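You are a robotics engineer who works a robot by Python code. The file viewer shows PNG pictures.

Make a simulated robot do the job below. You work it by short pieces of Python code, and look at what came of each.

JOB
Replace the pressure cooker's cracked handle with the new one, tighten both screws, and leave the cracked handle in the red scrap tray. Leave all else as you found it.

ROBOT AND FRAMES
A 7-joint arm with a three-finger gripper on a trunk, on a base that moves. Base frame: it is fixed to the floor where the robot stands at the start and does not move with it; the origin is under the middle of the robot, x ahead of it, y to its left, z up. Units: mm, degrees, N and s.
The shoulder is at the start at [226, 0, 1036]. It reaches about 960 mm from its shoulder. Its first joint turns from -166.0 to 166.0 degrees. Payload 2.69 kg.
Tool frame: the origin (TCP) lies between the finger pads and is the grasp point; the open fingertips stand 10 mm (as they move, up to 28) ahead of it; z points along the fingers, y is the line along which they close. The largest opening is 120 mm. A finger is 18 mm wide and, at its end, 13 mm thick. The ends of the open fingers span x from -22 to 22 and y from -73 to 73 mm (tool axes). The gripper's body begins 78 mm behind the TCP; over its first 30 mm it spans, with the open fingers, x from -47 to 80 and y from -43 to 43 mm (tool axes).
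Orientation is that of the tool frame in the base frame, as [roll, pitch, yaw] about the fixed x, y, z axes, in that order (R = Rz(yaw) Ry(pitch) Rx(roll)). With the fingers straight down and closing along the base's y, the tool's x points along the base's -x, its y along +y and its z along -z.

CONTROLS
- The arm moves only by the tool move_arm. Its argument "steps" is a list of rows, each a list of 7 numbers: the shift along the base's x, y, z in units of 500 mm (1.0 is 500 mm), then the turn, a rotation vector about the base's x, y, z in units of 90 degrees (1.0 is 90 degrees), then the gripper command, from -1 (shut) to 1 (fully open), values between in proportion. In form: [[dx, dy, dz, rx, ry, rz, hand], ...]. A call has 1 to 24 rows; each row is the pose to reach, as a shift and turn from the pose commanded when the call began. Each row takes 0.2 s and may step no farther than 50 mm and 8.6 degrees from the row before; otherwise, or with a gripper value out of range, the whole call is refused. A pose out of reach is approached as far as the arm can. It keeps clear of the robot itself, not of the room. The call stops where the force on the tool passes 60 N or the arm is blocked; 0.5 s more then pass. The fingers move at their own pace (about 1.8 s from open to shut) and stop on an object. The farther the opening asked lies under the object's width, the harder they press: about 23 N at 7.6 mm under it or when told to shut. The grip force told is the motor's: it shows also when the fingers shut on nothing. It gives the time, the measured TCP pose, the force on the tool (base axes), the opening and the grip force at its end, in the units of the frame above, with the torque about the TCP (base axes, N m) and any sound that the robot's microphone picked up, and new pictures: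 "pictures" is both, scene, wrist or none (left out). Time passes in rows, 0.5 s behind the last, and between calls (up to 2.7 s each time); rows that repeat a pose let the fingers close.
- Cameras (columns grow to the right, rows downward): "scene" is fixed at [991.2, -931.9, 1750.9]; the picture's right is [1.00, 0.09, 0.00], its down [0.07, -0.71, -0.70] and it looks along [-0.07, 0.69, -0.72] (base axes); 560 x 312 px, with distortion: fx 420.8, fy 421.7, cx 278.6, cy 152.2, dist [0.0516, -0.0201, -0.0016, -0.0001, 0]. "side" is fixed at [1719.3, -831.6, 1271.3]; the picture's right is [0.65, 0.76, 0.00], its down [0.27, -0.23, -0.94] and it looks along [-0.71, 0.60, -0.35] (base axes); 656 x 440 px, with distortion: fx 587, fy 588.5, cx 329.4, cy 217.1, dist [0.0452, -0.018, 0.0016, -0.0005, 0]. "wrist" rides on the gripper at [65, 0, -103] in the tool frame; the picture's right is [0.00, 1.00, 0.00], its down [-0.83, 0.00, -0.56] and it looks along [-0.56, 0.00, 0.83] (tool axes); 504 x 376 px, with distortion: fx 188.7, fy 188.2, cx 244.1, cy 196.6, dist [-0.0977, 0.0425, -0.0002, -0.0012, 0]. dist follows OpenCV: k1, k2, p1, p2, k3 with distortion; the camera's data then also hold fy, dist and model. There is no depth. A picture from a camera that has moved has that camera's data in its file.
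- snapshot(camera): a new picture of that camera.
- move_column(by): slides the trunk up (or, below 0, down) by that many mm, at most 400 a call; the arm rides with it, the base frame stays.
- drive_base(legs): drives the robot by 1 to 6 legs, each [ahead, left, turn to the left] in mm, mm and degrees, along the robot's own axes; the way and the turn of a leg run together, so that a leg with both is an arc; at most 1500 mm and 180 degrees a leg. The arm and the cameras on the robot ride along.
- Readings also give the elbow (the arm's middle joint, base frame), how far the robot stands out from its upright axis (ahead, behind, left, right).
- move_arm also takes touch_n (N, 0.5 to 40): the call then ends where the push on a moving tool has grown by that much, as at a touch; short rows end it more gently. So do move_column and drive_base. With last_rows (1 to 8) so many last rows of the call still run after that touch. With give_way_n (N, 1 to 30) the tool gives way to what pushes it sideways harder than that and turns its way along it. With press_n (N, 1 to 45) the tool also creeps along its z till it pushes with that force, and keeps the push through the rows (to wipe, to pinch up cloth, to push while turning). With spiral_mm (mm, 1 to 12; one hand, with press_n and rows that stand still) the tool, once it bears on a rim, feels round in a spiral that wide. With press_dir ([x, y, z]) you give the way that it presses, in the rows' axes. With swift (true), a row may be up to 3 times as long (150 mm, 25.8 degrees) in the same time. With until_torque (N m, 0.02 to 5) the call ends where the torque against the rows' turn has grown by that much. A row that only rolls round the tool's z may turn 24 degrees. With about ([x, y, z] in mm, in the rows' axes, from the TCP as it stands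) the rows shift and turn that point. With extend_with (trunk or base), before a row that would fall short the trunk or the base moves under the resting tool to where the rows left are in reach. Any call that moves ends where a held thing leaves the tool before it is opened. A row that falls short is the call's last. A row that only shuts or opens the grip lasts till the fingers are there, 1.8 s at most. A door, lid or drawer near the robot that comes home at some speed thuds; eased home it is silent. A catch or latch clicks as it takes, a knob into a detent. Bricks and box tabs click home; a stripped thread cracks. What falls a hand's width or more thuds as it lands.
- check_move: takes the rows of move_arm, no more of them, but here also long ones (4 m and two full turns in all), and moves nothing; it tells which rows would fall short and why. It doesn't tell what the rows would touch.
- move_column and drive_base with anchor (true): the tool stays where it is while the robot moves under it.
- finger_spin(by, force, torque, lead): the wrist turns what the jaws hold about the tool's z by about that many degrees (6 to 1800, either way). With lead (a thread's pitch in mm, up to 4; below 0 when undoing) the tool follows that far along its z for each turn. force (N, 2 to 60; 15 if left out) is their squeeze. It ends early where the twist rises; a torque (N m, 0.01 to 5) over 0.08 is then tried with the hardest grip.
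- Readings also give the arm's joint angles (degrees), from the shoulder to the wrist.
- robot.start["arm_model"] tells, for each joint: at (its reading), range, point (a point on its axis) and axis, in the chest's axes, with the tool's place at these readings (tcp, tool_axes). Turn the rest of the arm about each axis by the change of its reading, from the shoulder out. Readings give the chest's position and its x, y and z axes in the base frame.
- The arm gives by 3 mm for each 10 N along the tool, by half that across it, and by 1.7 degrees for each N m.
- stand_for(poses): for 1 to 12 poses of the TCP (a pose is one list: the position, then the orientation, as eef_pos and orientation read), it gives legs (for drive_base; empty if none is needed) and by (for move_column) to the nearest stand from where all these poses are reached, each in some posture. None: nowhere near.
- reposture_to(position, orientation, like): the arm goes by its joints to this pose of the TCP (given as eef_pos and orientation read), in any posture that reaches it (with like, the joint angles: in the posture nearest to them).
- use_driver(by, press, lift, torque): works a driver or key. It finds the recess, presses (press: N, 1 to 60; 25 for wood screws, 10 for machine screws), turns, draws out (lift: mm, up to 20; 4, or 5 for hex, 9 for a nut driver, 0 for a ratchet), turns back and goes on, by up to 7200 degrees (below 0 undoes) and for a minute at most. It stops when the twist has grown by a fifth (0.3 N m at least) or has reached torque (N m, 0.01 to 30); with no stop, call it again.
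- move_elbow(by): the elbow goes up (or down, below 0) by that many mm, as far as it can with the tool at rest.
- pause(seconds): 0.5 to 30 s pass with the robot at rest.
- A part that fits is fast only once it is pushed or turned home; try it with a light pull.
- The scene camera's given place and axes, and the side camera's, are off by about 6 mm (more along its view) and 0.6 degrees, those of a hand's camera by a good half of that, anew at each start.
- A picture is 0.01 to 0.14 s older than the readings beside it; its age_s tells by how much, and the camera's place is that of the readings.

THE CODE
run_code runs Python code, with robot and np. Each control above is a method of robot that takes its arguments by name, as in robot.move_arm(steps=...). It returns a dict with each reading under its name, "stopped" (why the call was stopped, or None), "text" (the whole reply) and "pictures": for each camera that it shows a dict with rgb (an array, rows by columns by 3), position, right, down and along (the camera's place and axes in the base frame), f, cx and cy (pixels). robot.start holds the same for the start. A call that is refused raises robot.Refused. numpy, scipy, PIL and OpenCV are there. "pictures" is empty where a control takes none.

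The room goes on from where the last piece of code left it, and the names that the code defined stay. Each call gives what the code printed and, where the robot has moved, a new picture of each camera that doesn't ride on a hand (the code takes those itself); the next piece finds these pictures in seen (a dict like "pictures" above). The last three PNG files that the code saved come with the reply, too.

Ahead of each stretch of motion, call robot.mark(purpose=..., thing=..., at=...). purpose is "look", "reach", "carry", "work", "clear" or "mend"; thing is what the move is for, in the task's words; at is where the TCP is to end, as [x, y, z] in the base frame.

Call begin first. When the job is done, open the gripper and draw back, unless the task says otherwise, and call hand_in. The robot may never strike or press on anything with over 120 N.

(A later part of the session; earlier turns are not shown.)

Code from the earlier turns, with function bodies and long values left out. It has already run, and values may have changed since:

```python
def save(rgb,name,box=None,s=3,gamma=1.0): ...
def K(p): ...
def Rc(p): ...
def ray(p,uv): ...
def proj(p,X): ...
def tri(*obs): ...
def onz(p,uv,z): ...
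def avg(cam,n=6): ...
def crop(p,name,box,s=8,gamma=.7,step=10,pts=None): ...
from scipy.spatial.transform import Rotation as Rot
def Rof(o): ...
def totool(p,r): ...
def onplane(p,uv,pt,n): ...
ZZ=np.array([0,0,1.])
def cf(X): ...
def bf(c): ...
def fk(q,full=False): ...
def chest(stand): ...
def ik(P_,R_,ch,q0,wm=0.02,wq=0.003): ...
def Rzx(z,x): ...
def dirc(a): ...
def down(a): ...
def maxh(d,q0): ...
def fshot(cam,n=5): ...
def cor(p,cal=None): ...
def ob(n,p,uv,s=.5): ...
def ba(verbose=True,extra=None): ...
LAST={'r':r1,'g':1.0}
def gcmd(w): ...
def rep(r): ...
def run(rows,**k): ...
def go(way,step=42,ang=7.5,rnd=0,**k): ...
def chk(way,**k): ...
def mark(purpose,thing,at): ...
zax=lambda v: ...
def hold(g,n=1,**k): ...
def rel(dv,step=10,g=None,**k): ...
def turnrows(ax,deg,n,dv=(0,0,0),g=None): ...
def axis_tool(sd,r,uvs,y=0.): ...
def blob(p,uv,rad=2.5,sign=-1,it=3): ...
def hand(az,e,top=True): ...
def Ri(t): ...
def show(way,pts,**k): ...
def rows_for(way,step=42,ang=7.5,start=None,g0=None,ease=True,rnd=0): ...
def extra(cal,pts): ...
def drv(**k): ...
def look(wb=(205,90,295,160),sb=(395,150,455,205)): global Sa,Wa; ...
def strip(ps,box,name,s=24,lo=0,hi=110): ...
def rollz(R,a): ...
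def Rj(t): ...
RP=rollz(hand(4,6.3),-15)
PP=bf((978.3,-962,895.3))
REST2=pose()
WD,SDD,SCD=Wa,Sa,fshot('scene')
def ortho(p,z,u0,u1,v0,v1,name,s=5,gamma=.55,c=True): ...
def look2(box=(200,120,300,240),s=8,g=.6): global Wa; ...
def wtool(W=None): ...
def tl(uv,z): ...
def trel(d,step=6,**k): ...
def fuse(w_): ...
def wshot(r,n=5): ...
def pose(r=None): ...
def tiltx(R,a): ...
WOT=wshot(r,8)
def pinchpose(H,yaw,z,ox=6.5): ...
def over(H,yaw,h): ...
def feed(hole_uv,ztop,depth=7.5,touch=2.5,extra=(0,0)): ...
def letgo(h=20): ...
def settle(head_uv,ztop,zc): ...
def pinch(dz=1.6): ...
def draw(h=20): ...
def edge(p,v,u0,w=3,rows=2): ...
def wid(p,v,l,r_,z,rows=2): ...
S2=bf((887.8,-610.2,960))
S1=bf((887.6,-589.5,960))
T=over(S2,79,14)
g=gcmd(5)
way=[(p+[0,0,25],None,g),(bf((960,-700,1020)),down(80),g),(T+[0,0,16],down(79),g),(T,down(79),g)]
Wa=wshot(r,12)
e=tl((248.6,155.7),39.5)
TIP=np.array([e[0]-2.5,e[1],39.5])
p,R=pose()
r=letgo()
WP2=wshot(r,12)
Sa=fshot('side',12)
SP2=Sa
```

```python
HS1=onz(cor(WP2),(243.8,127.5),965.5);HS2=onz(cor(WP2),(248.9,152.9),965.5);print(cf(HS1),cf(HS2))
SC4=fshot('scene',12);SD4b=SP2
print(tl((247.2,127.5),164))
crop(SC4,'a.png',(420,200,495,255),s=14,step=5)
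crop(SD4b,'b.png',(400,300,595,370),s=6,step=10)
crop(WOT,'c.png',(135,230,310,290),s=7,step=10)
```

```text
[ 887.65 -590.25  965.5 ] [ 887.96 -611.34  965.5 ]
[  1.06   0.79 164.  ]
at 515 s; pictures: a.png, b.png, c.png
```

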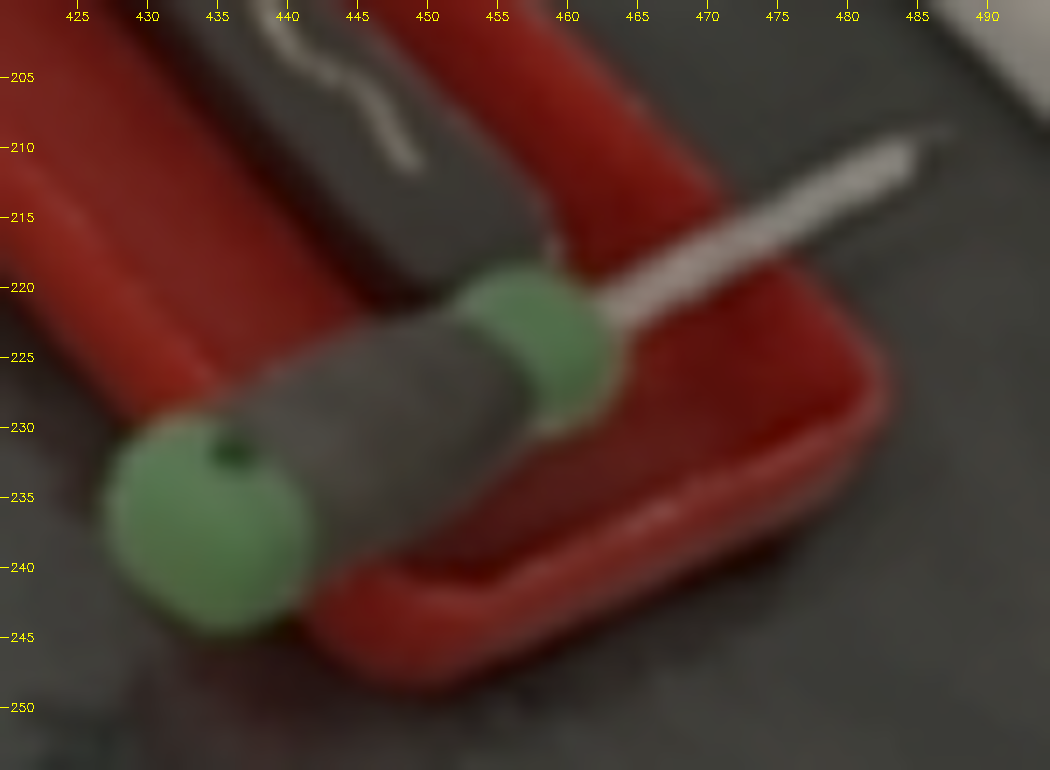

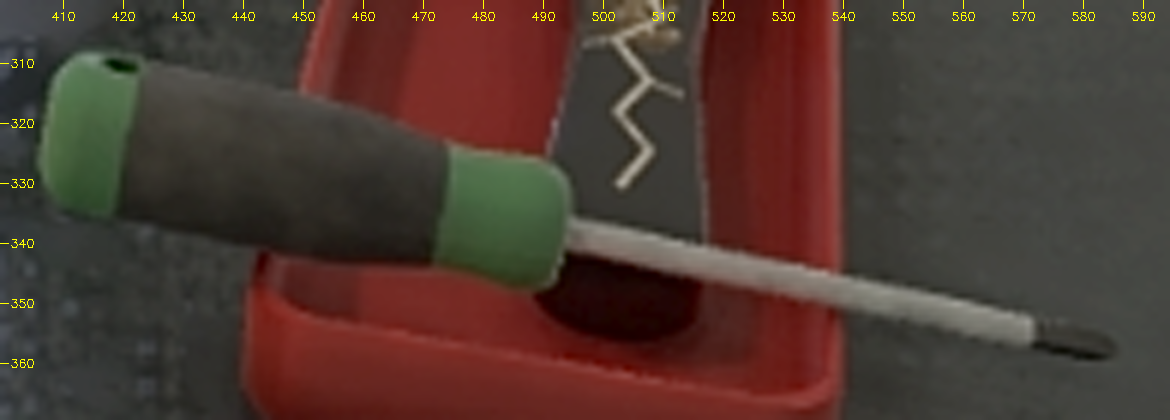

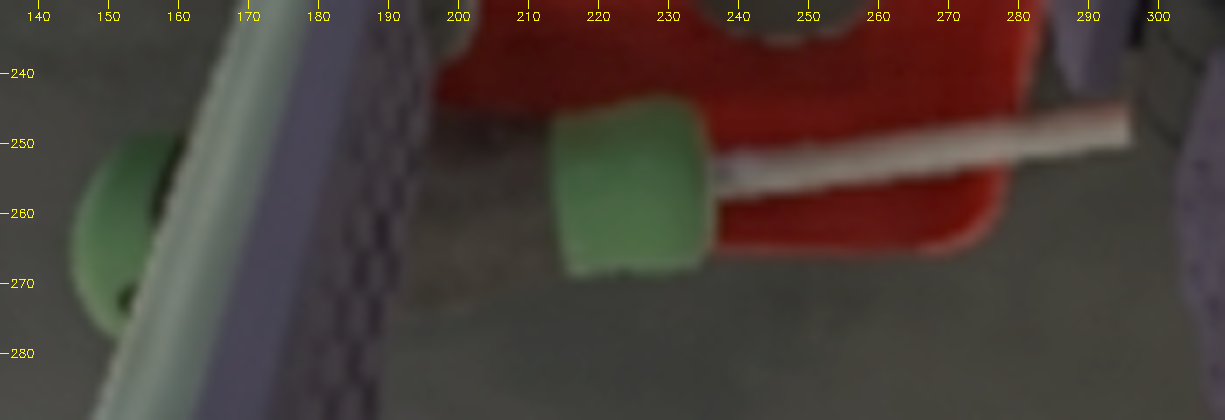

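```python
from scipy.optimize import least_squares
obs=[(SC4,[(463.5,222.2),(473,216.7),(484,210.6),(434.3,236.8),(457.3,224.6)]),
     (SD4b,[(497,338.6),(535,346.8),(570,354.3),(585,358),(413.5,321.3),(485,336.3)]),
     (WOT,[(239,254.7),(268,251),(294,247.5),(225,256.2),(153,263.8)])]
def res(x):
    A=bf((940,x[0],x[1]));B=bf((1140,x[2],x[3]));d=(B-A)/np.linalg.norm(B-A);o_=[]
    for P_,uvs in obs:
        for uv in uvs:
            o,rr=ray(cor(P_),uv);n=np.cross(rr,d);n/=np.linalg.norm(n);o_.append(n@(A-o))
    return np.array(o_)
s=least_squares(res,[-966,895,-950,878]);print(s.x.round(1),res(s.x).round(1))
A=bf((940,s.x[0],s.x[1]));B=bf((1140,s.x[2],s.x[3]));DD=(B-A)/np.linalg.norm(B-A)
print('yaw',np.degrees(np.arctan2(cf(DD)[1],cf(DD)[0])),'incl',np.degrees(np.arcsin(-DD[2])))
def along(P_,uv):
    o,rr=ray(cor(P_),uv);M=np.c_[DD,-rr];t=np.linalg.lstsq(M,o-A,rcond=None)[0];return A+DD*t[0]
BUTT=along(SD4b,(406.2,320));DTIP=along(SD4b,(585.6,358));print(cf(BUTT),cf(DTIP),cf(along(WOT,(144.6,264.5))),np.linalg.norm(DTIP-BUTT))
print(cf(along(SD4b,(571.5,354.6))),cf(along(SC4,(484.8,210.2))),cf(along(WOT,(296,247.3))))
print(REST2, RP.round(2), cf(PP))
```

```text
[-969.8  898.  -950.6  877.2] [-2.2 -1.2 -0.7 -0.3 -0.3  1.1  0.9  0.9  0.4  0.6  0.8  0.5  0.8  1.1  0.6  0.2]
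yaw 5.506116390885447 incl 5.8880234831100875
[ 935.98 -970.22  898.38] [1139.88 -950.57  877.25] [ 931.47 -970.66  898.84] 205.92516150964266
[1124.72 -952.03  878.82] [1127.96 -951.72  878.49] [1107.72 -953.67  880.58]
(array([1331.9, -329.4,  897.2]), array([[-0.06,  0.58,  0.82],
       [ 0.27, -0.78,  0.57],
       [ 0.96,  0.25, -0.11]])) [[-0.06  0.57  0.82]
 [ 0.27 -0.78  0.56]
 [ 0.96  0.26 -0.11]] [ 978.3 -962.   895.3]
at 515 s; pictures: none, as the robot has not moved
```

```python
RG=rollz(hand(5.5,6.6),-13);print(RG.round(2))
GP=A+DD*((977-940)/cf(DD)[0]);print(cf(GP));GP2=GP+ZZ*2.6
PRE=GP2-DD*14+ZZ*34
p,R=pose()
Rm=Rot.from_rotvec(Rot.from_matrix(RG@R.T).as_rotvec()*.15).as_matrix()@R
Rm2=Rot.from_rotvec(Rot.from_matrix(RG@R.T).as_rotvec()*.92).as_matrix()@R
way=[(bf((895,-690,1030)),Rm,gcmd(25)),(bf((945,-950,975)),Rm2,gcmd(42)),(PRE,RG,gcmd(42))]
chk(way,rnd=1)
show(way,[(0,0,25),(-47,0,-80),(-47,0,-200),(80,0,-100)],rnd=1)
```

```text
[[-0.04  0.59  0.8 ]
 [ 0.25 -0.77  0.59]
 [ 0.97  0.22 -0.11]]
[ 977.   -966.27  894.13]
every row is in reach
15 rows
[ 889. -641. 1021.] [ 890. -640.  996.] [ 875. -690. 1099.] [ 869. -694. 1219.] [ 902. -567. 1125.]
[ 893. -670. 1025.] [ 896. -668. 1001.] [ 869. -723. 1098.] [ 852. -733. 1217.] [ 901. -603. 1134.]
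[ 897. -700. 1026.] [ 903. -697. 1002.] [ 864. -755. 1093.] [ 836. -772. 1208.] [ 899. -640. 1139.]
[ 902. -726. 1022.] [ 910. -721.  999.] [ 859. -782. 1082.] [ 820. -804. 1194.] [ 897. -673. 1139.]
[ 907. -750. 1017.] [ 917. -745.  995.] [ 855. -807. 1069.] [ 805. -834. 1175.] [ 894. -705. 1136.]
[ 911. -774. 1012.] [ 924. -768.  992.] [ 852. -831. 1056.] [ 791. -861. 1155.] [ 891. -736. 1133.]
[ 916. -799. 1007.] [ 931. -792.  988.] [ 850. -854. 1042.] [ 778. -886. 1133.] [ 887. -766. 1127.]
[ 921. -823. 1002.] [ 938. -816.  985.] [ 849. -876. 1027.] [ 767. -908. 1109.] [ 883. -796. 1121.]
[ 925. -847.  997.] [ 944. -841.  982.] [ 848. -897. 1012.] [ 758. -929. 1084.] [ 879. -825. 1114.]
[ 930. -872.  992.] [ 950. -865.  979.] [ 849. -917.  997.] [ 751. -948. 1059.] [ 874. -854. 1106.]
[ 935. -896.  986.] [ 956. -890.  976.] [ 851. -937.  981.] [ 746. -964. 1033.] [ 870. -882. 1096.]
[ 939. -920.  981.] [ 962. -915.  973.] [ 855. -955.  966.] [ 744. -979. 1007.] [ 866. -909. 1086.]
[ 946. -943.  970.] [ 970. -939.  964.] [ 861. -971.  946.] [ 746. -990.  975.] [ 865. -933. 1069.]
[ 955. -959.  951.] [ 980. -956.  947.] [ 871. -980.  918.] [ 753. -994.  937.] [ 866. -949. 1043.]
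[ 963. -968.  932.] [ 988. -965.  929.] [ 880. -986.  896.] [ 761. -998.  910.] [ 871. -958. 1021.]
at 515 s; pictures: scene, side
```

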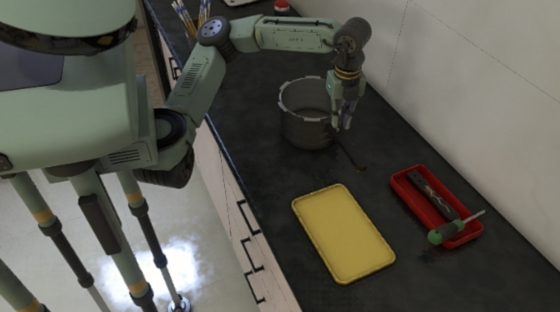

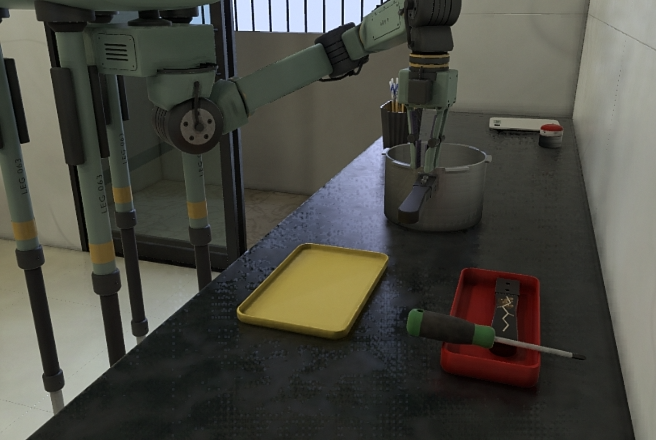

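```python
PRE=GP2-DD*12+RG[:,0]*33
way=[(bf((895,-690,1030)),Rm,gcmd(25)),(bf((945,-940,978)),Rm2,gcmd(42)),(PRE,RG,gcmd(42))]
mark('reach','screwdriver',GP2)
r=go(way,rnd=1)
WG=wshot(r,10);p,R=pose()
pts=[BUTT+DD*t for t in (0,20,40,60,80,100,120,150,180,205)]
crop(WG,'a.png',(170,100,330,300),s=5,pts=proj(cor(WG),pts))
Sa=fshot('side');crop(Sa,'b.png',(300,240,600,400),s=4)
print(R.T@(GP-p))
```

```text
t 518.8 stop None | cf [ 966.3 -956.1  928.3] z [ 0.99  0.1  -0.11] xang 70.1 | F [ 0.3  1.  -0.3] T [-0.03  0.02  0.  ] | w 41.9 0.0 | q [-4.2, 109.2, 119.6, 104.8, -28.5, -100.9, 42.2]
   > joints allow a turn about the tool's z of: [140.0, -290.0]
[-34.72   3.23  13.18]
at 519 s; pictures: scene, side, a.png, b.png
```

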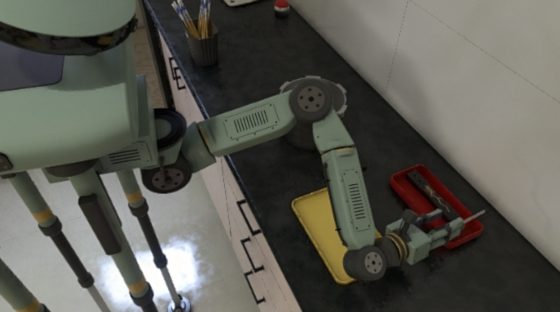

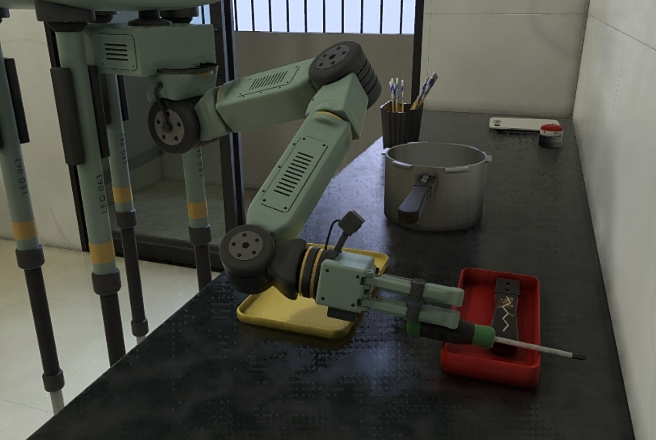

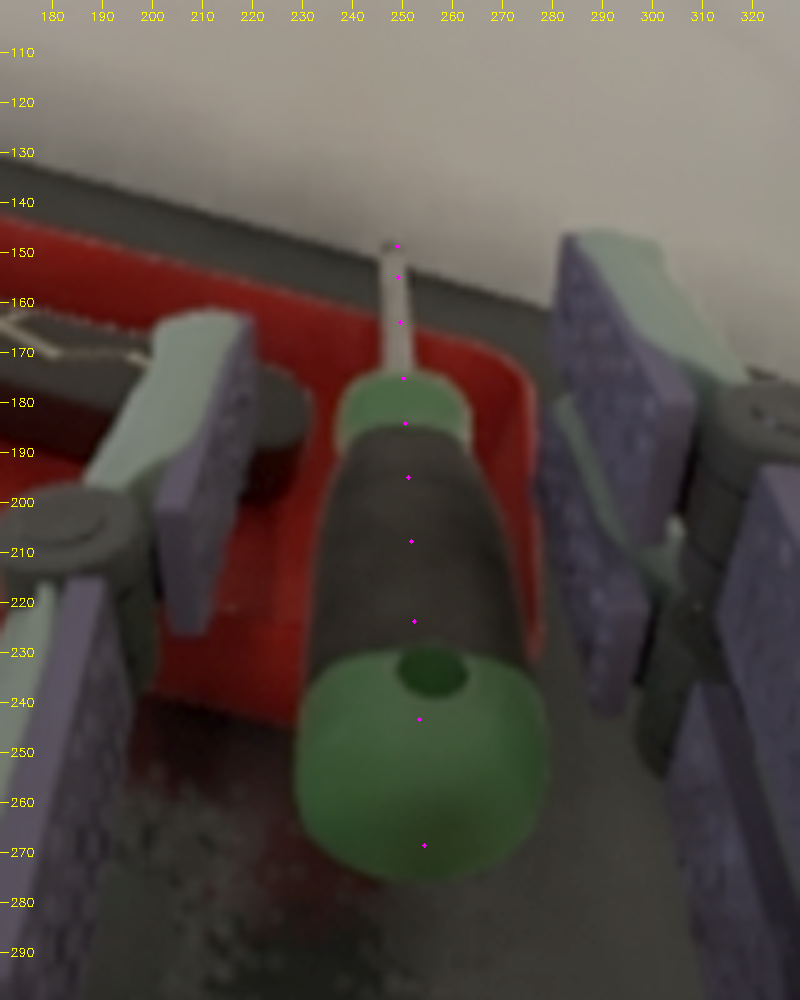

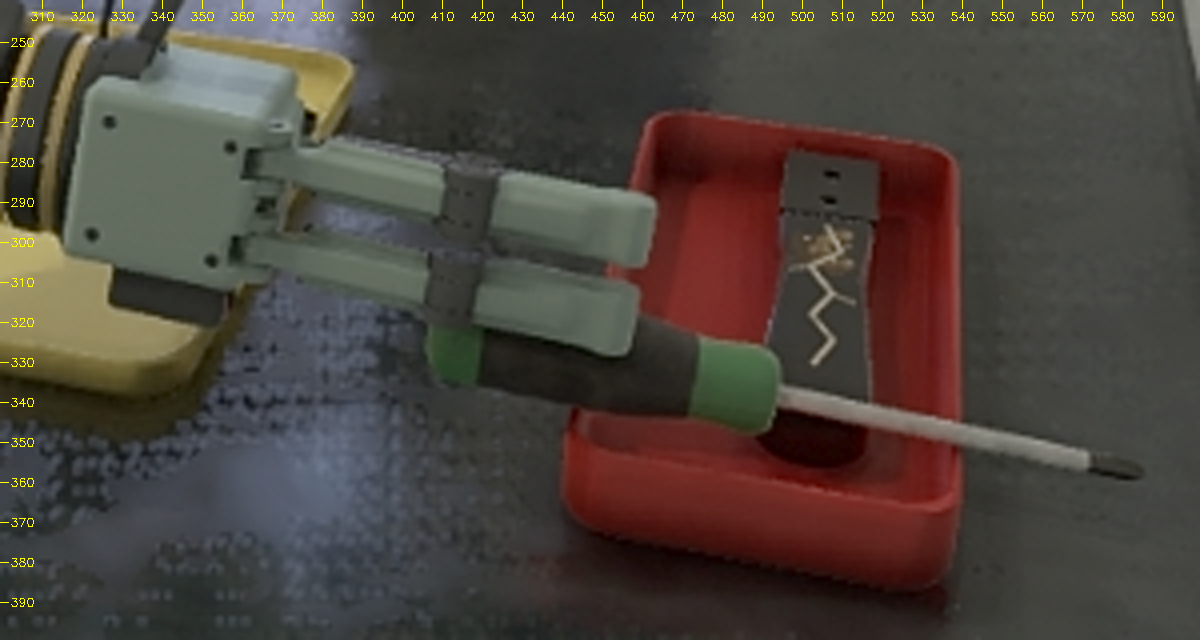

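```python
p,R=pose();g=LAST['g']
print(R.T@DD, R.T@(DTIP-p))
d=np.array([-32.5,2.9,13.2])
fr=[(.12,.6,.3),(.28,1,.6),(.46,1,.85),(.62,1,1),(.75,1,1),(.84,1,1),(.9,1,1),(.95,1,1),(1,1,1)]
r=run([list(R@(d*np.array(f))/500)+[0,0,0,g] for f in fr],touch_n=3)
WG2=wshot(r,10);p,R=pose()
crop(WG2,'a.png',(170,100,330,300),s=5,pts=proj(cor(WG2),pts))
Sa=fshot('side');crop(Sa,'b.png',(300,240,600,400),s=4)
print(R.T@(GP-p),R.T@(DTIP-p))
```

```text
[0.01 0.01 1.  ] [-33.32   4.08 177.67]
t 521.4 stop stopped in row 9: the force on the tool changed by as much as was asked; the commanded pose now lies on the row's line, as far along as the tool got | cf [ 978.9 -966.6  900.3] z [ 0.99  0.1  -0.11] xang 69.8 | F [0.4 0.  1.5] T [-0.05 -0.03  0.01] | w 41.9 0.1 | q [-1.8, 106.0, 122.3, 100.2, -26.8, -99.2, 41.0]
   > joints allow a turn about the tool's z of: [140.0, -280.0]
   > stopped in row 9: the force on the tool changed by as much as was asked; the commanded pose now lies on the row's line, as far along as the tool got
[-5.93 -2.76 -1.48] [ -4.23  -2.27 163.01]
at 521 s; pictures: scene, side, a.png, b.png
```

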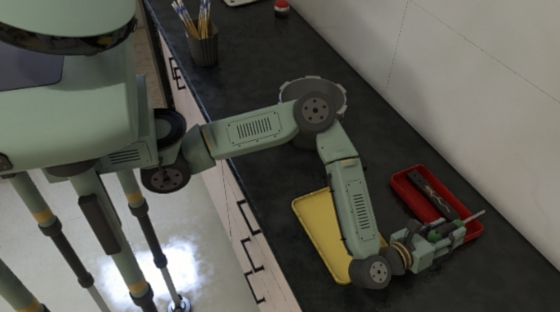

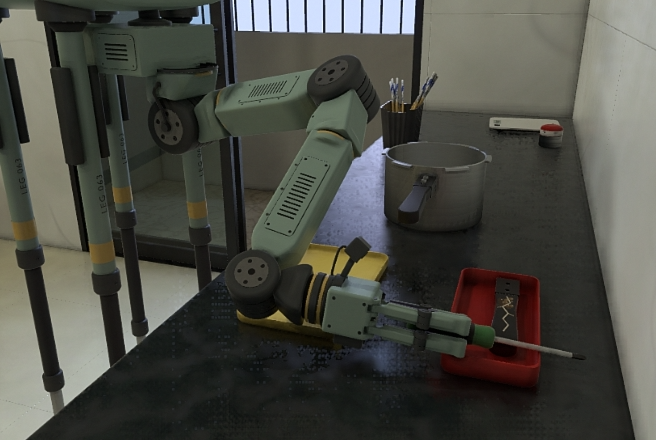

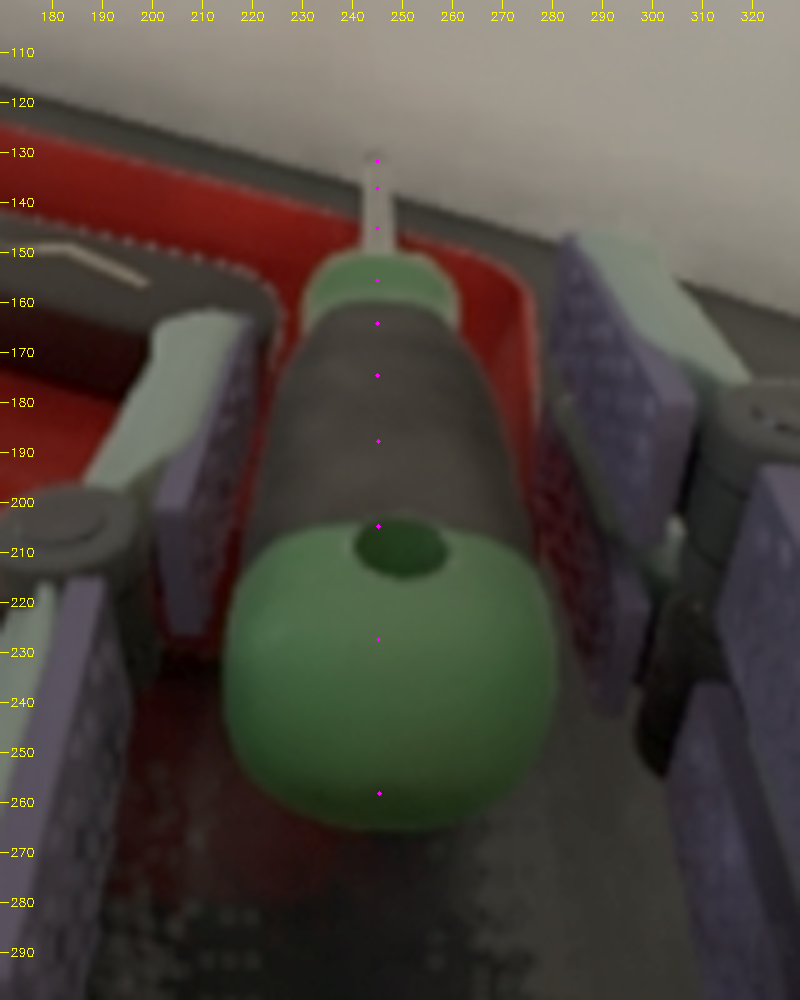

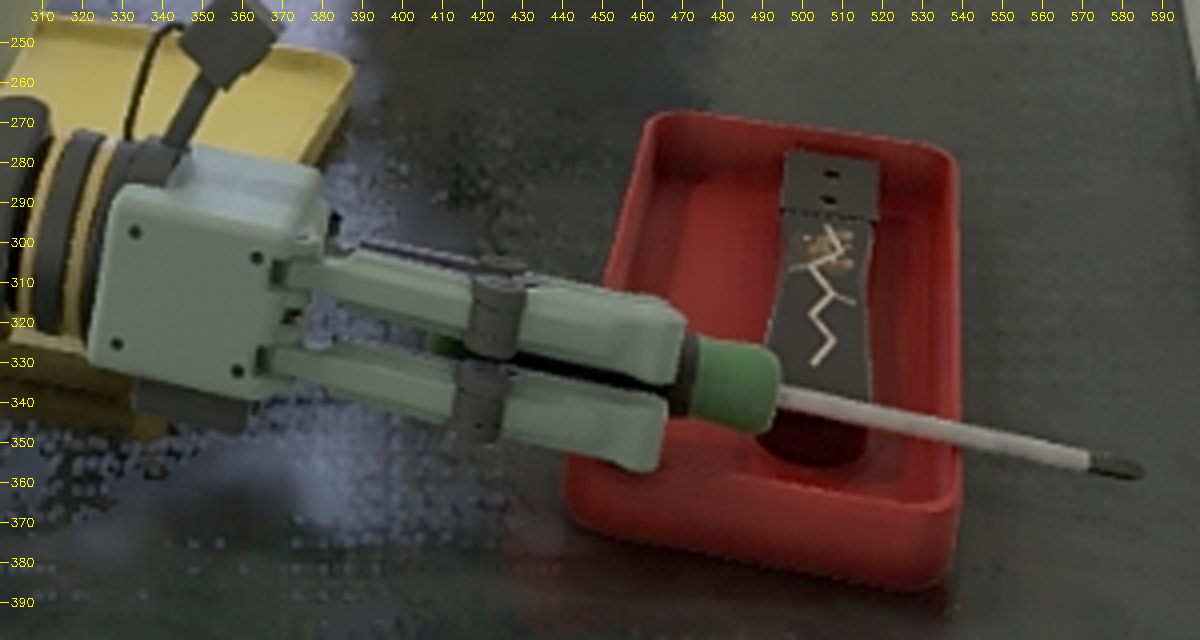

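```python
p,R=pose();g=LAST['g']
rv=R@np.array([.2,.55,0])/90
W=[(0.4,0,-4),(0.3,-.7,-12),(0,-1.4,-20),(-1,-1.8,-24.5),(-2.8,-1.8,-25),(-4.3,-1.8,-25),(-5.6,-1.8,-25)]
mark('reach','screwdriver',p+R@np.array(W[-1]))
r=run([list(R@np.array(w)/500)+list(rv*min(1,(i+1)/3))+[g] for i,w in enumerate(W)],touch_n=3.5)
WG3=wshot(r,10);p,R=pose()
crop(WG3,'a.png',(170,100,330,300),s=5,pts=proj(cor(WG3),pts))
Sa=fshot('side');crop(Sa,'b.png',(360,270,600,400),s=5)
print(R.T@(BUTT-p),R.T@(DTIP-p))
```

```text
t 523.3 stop None | cf [ 954.  -968.6  899.1] z [ 0.99  0.1  -0.1 ] xang 71.9 | F [1.  0.8 1.7] T [-0.04 -0.1   0.05] | w 41.9 0.0 | q [-1.0, 105.8, 121.8, 103.2, -26.8, -103.3, 40.2]
   > joints allow a turn about the tool's z of: [150.0, -280.0]
[ -2.49  -0.74 -17.94] [ -2.76  -0.32 187.99]
at 523 s; pictures: scene, side, a.png, b.png
```

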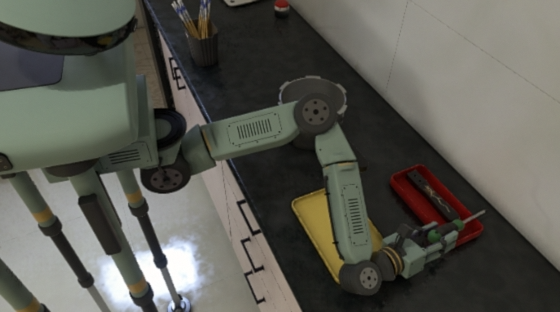

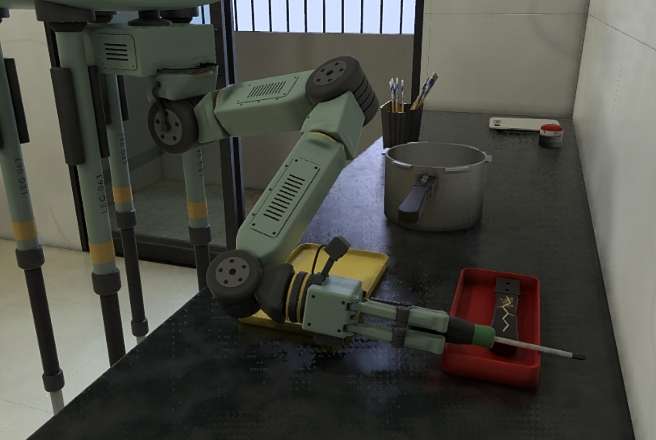

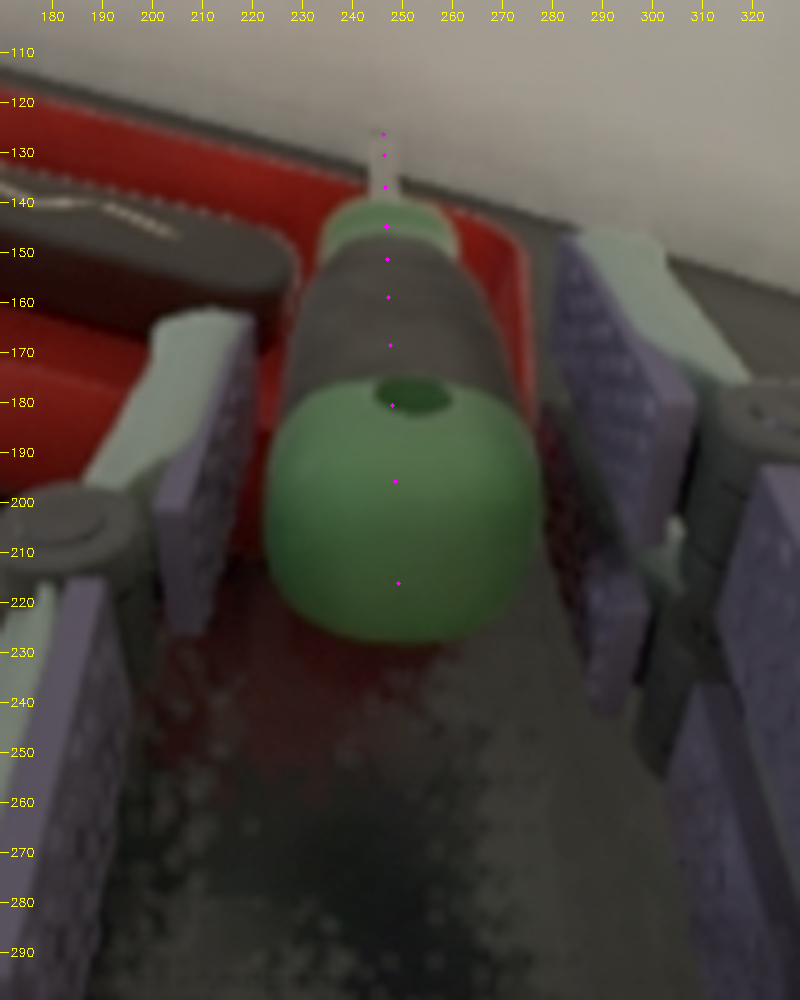

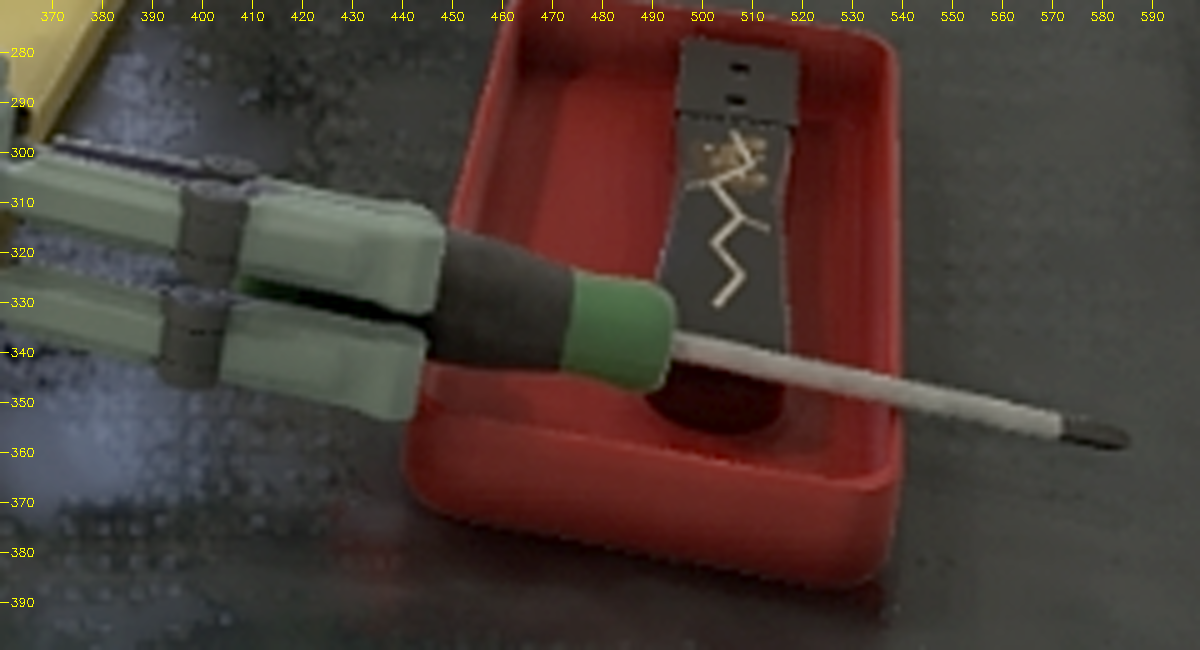

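```python
p,R=pose();g=LAST['g']
W=[(0.6,0,-2),(0.2,-.2,-4),(-1.2,-.2,-4),(-1.6,-.2,-4)]
r=run([list(R@np.array(w)/500)+[0,0,0,g] for w in W],touch_n=3.5)
WG3=wshot(r,10);p,R=pose()
print(R.T@(BUTT-p),R.T@(DTIP-p))
crop(WG3,'a.png',(170,100,330,300),s=5,pts=proj(cor(WG3),pts))
Sa=fshot('side');crop(Sa,'b.png',(360,270,600,400),s=5)
```

```text
t 524.5 stop None | cf [ 949.7 -967.8  897.6] z [ 0.99  0.1  -0.1 ] xang 71.6 | F [0.9 0.3 0.3] T [ 0.03  0.01 -0.01] | w 41.9 0.1 | q [-0.9, 105.6, 121.7, 103.8, -26.9, -103.9, 40.0]
   > joints allow a turn about the tool's z of: [150.0, -280.0]
[ -0.65   0.7  -13.88] [ -0.48   1.11 192.05]
at 525 s; pictures: scene, side, a.png, b.png
```

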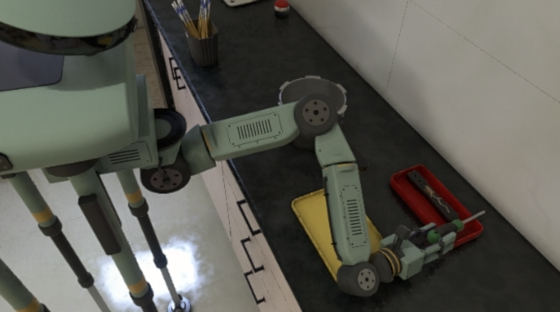

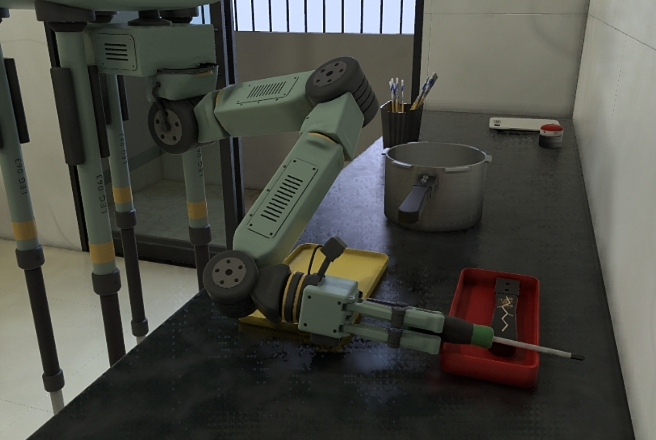

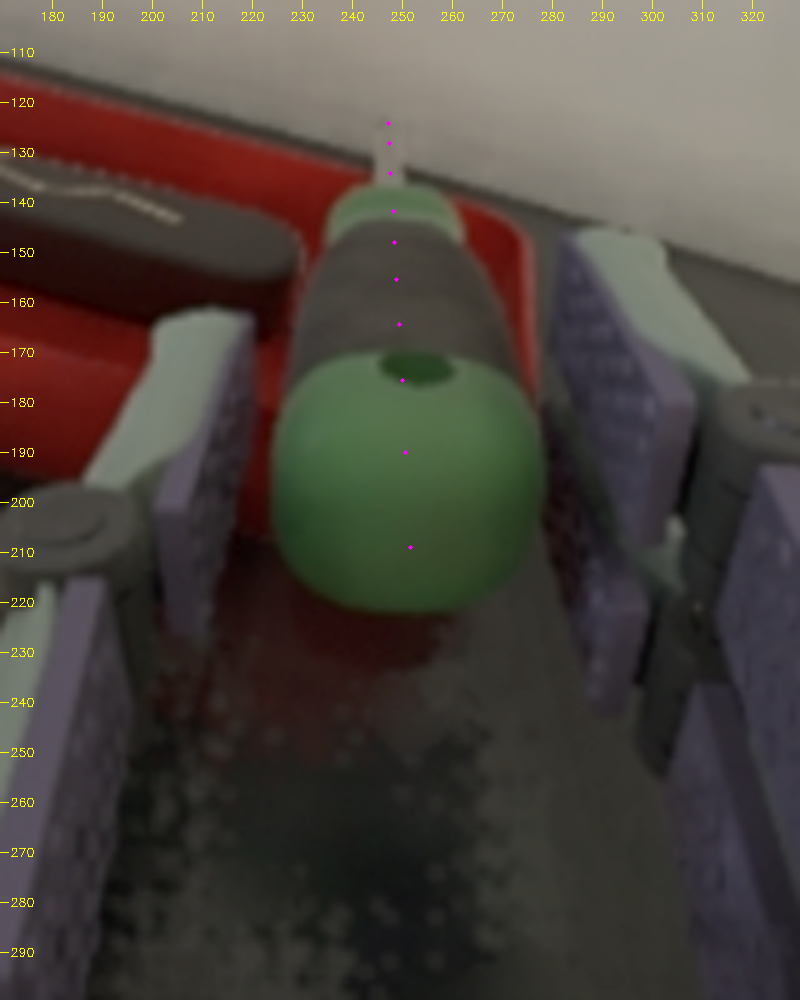

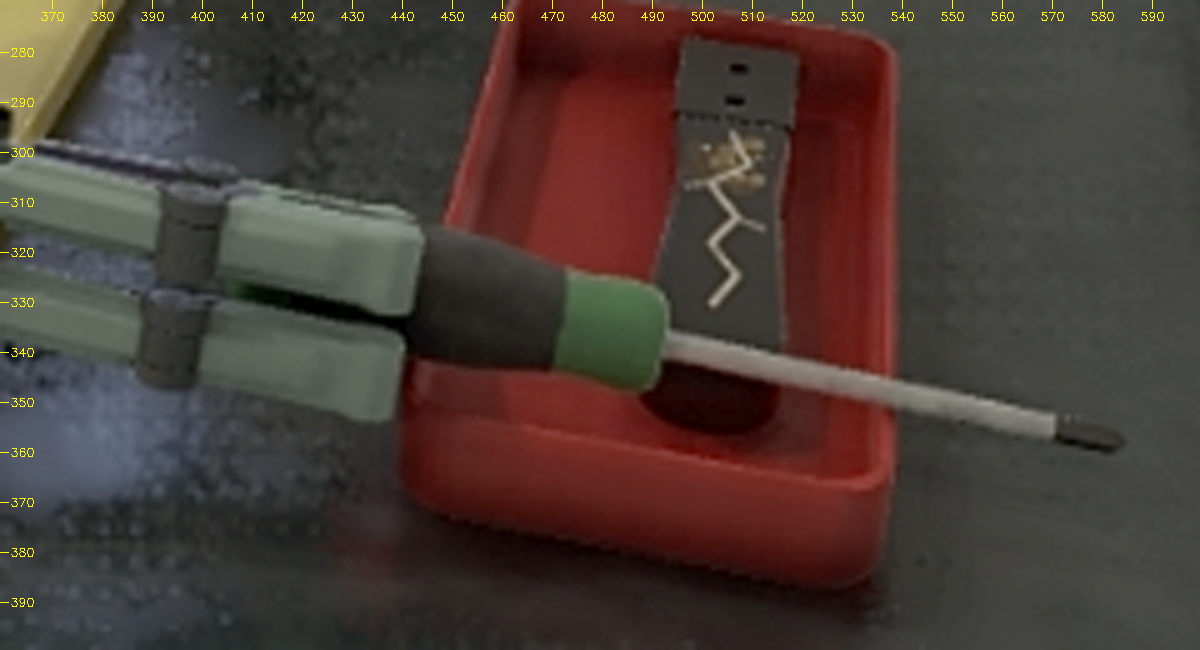

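```python
r=hold(-1,2)
W1=wshot(r,8)
if 28<r['grip_width']<36:
    p,R=pose()
    mark('carry','screwdriver',p+[0,0,45])
    r=run([list((ZZ*z-DD*z*.15)/500)+[0,0,0,-1] for z in (3,10,22,36,45)],touch_n=8)
W2=wshot(r,10);p,R=pose()
strip([WG3,W1,W2],(225,112,275,170),'a.png',s=10,lo=20,hi=200)
Sa=fshot('side');crop(Sa,'b.png',(340,240,600,400),s=5,pts=proj(cor(Sa),[p+R@np.array([0,0,z]) for z in (-15,0,50,100,150,190)]))
```

```text
t 525.9 stop None | cf [ 949.7 -967.8  897.5] z [ 0.99  0.1  -0.1 ] xang 71.6 | F [-0.2 -0.3  0.4] T [-0.04 -0.03  0.01] | w 32.5 22.7 | q [-0.9, 105.6, 121.7, 103.8, -26.8, -103.9, 39.9]
   > mean force: [-0.12, -0.13, 0.24]
   > joints allow a turn about the tool's z of: [150.0, -280.0]
t 528.3 stop None | cf [ 942.6 -970.   941.6] z [ 0.99  0.1  -0.11] xang 70.9 | F [ 0.4 -0.3 -0.6] T [-0.01  0.06  0.01] | w 32.5 22.8 | q [-2.2, 110.0, 117.9, 106.1, -30.3, -104.2, 42.6]
   > joints allow a turn about the tool's z of: [140.0, -290.0]
at 528 s; pictures: scene, side, a.png, b.png
```

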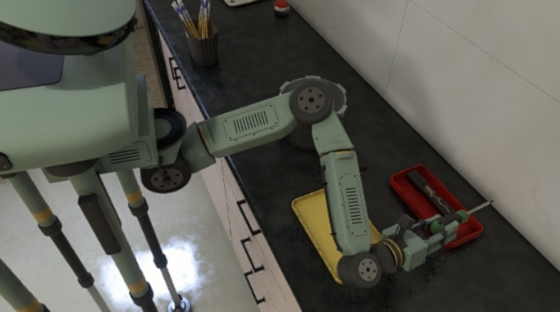

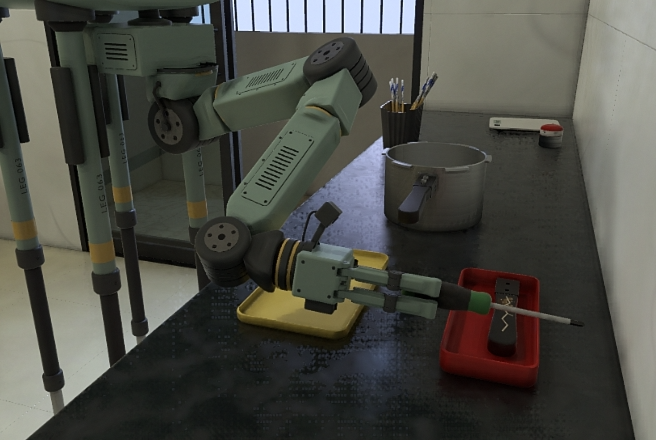

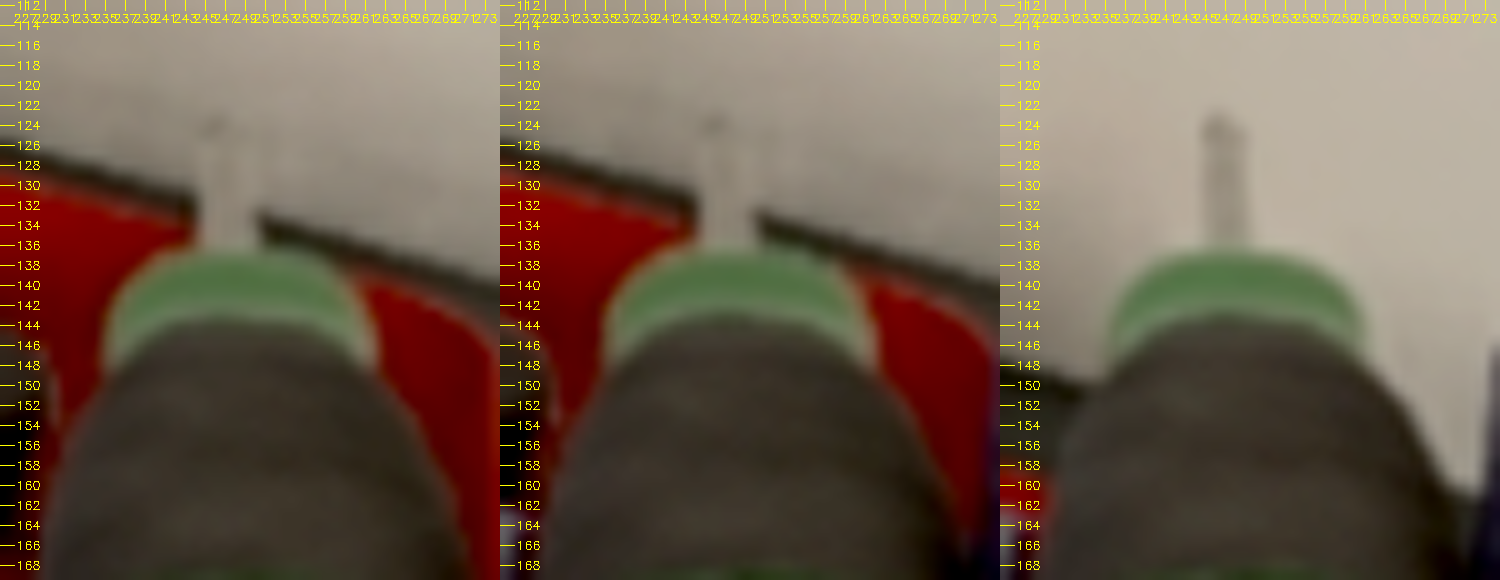

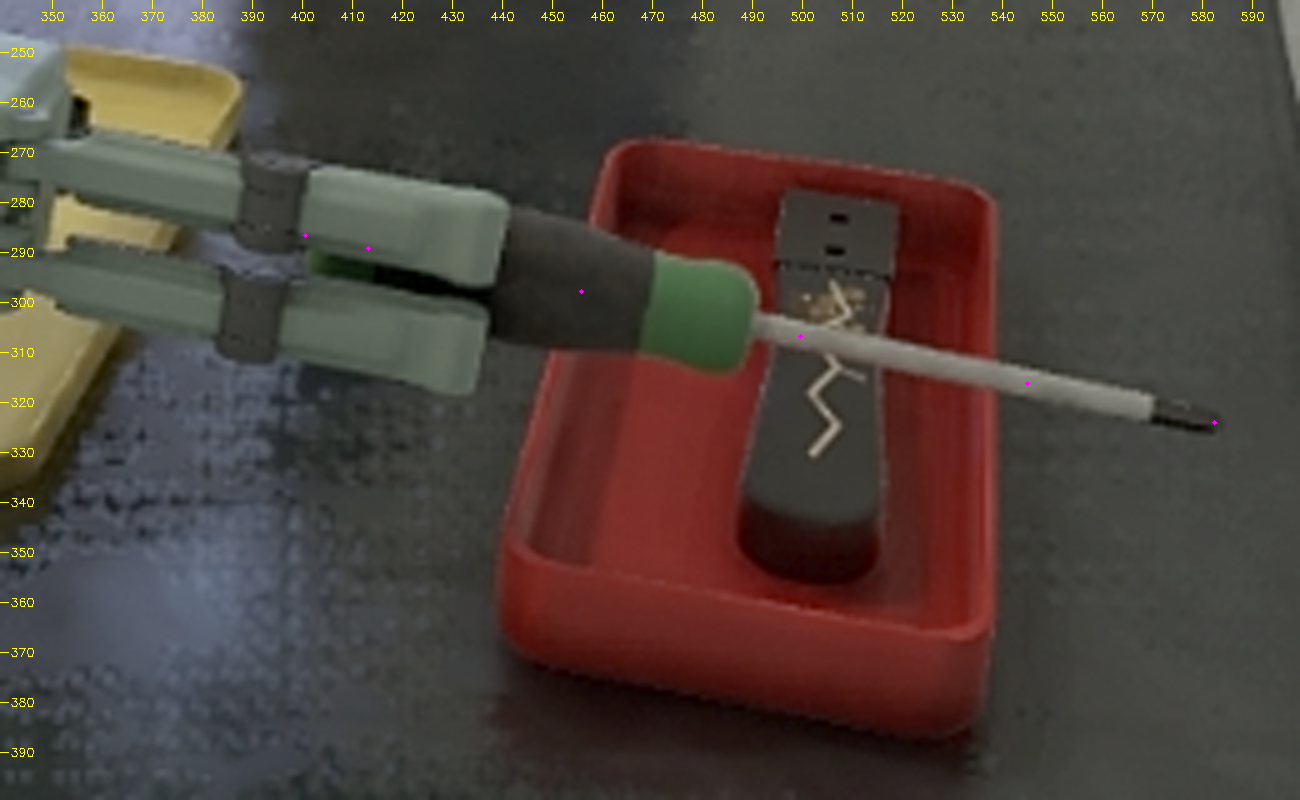

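```python
p,R=pose()
RD=down(90)
def mid(Ra,Rb,t): return Rot.from_rotvec(Rot.from_matrix(Rb@Ra.T).as_rotvec()*t).as_matrix()@Ra
T=bf((925,-830,1049))
way=[(bf((935,-925,1020)),mid(R,RD,.3),-1),(bf((926,-850,1068)),mid(R,RD,.85),-1),(T,RD,-1)]
chk(way,rnd=1)
show(way,[(0,0,191),(0,0,85)],rnd=1)
```

```text
every row is in reach
16 rows
[ 942. -964.  953.] [1129. -940.  924.] [1025. -953.  940.]
[ 940. -955.  969.] [1122. -921.  923.] [1021. -940.  948.]
[ 938. -945.  986.] [1114. -902.  924.] [1016. -926.  958.]
[ 937. -935. 1003.] [1104. -885.  925.] [1011. -913.  968.]
[ 935. -925. 1018.] [1092. -871.  923.] [1005. -901.  975.]
[ 934. -915. 1026.] [1079. -858.  916.] [ 998. -890.  977.]
[ 933. -906. 1032.] [1065. -848.  907.] [ 992. -880.  976.]
[ 932. -897. 1038.] [1050. -839.  899.] [ 984. -871.  976.]
[ 931. -888. 1044.] [1034. -833.  893.] [ 976. -863.  976.]
[ 929. -879. 1049.] [1017. -828.  887.] [ 968. -856.  977.]
[ 928. -870. 1055.] [ 999. -825.  884.] [ 960. -850.  979.]
[ 927. -861. 1061.] [ 982. -823.  882.] [ 952. -844.  981.]
[ 926. -852. 1064.] [ 965. -824.  879.] [ 943. -839.  982.]
[ 926. -843. 1061.] [ 948. -825.  872.] [ 936. -835.  976.]
[ 925. -835. 1054.] [ 932. -829.  863.] [ 928. -833.  969.]
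[ 925. -830. 1049.] [ 925. -830.  858.] [ 925. -830.  964.]
at 528 s; pictures: scene, side
```

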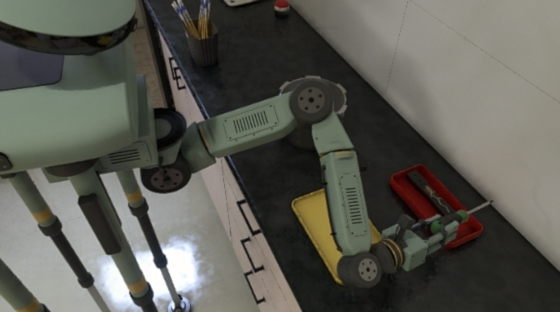

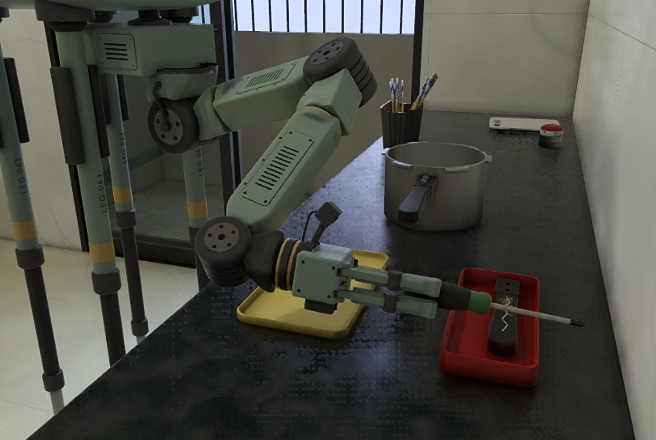

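```python
way=[(bf((935,-925,1035)),mid(R,RD,.3),-1),(bf((926,-850,1100)),mid(R,RD,.87),-1),(bf((925,-830,1078)),RD,-1),(T,RD,-1)]
mark('carry','screwdriver upright, to slide the grip deeper',bf((925,-830,1041)))
r=go(way,rnd=1)
r=run([[0,0,-z/500,0,0,0,-1] for z in (2,4,5.5,7,8.5,10,11.5,13)],touch_n=2.5)
W2=wshot(r,10);p,R=pose()
crop(W2,'a.png',(215,105,285,215),s=8,pts=proj(cor(W2),[p+R@np.array([0,0,z]) for z in (191,)]))
Sa=fshot('side');uv=proj(cor(Sa),[p+R@np.array([0,0,z]) for z in (-15,0,50,100,150,191)]);crop(Sa,'b.png',(380,100,480,320),s=4,pts=uv)
```

```text
t 532.0 stop None | cf [ 924.4 -830.3 1049.5] z [-0. -0. -1.] xang 90.1 | F [ 0.3 -0.3 -0.4] T [ 0.    0.   -0.01] | w 32.5 23.0 | q [-27.1, 107.4, 72.8, 78.0, -104.4, -109.7, 23.6]
   > joints allow a turn about the tool's z of: [150.0, -200.0]
t 534.0 stop stopped in row 8: the force on the tool changed by as much as was asked; the commanded pose now lies on the row's line, as far along as the tool got | cf [ 925.7 -829.6 1041.3] z [ 0. -0. -1.] xang 90.0 | F [ 0.3 -0.2 -1.1] T [-0.01 -0.01  0.01] | w 32.5 22.9 | q [-27.5, 106.4, 72.9, 78.9, -103.7, -109.4, 23.5]
   > joints allow a turn about the tool's z of: [150.0, -200.0]
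   > stopped in row 8: the force on the tool changed by as much as was asked; the commanded pose now lies on the row's line, as far along as the tool got
at 534 s; pictures: scene, side, a.png, b.png
```

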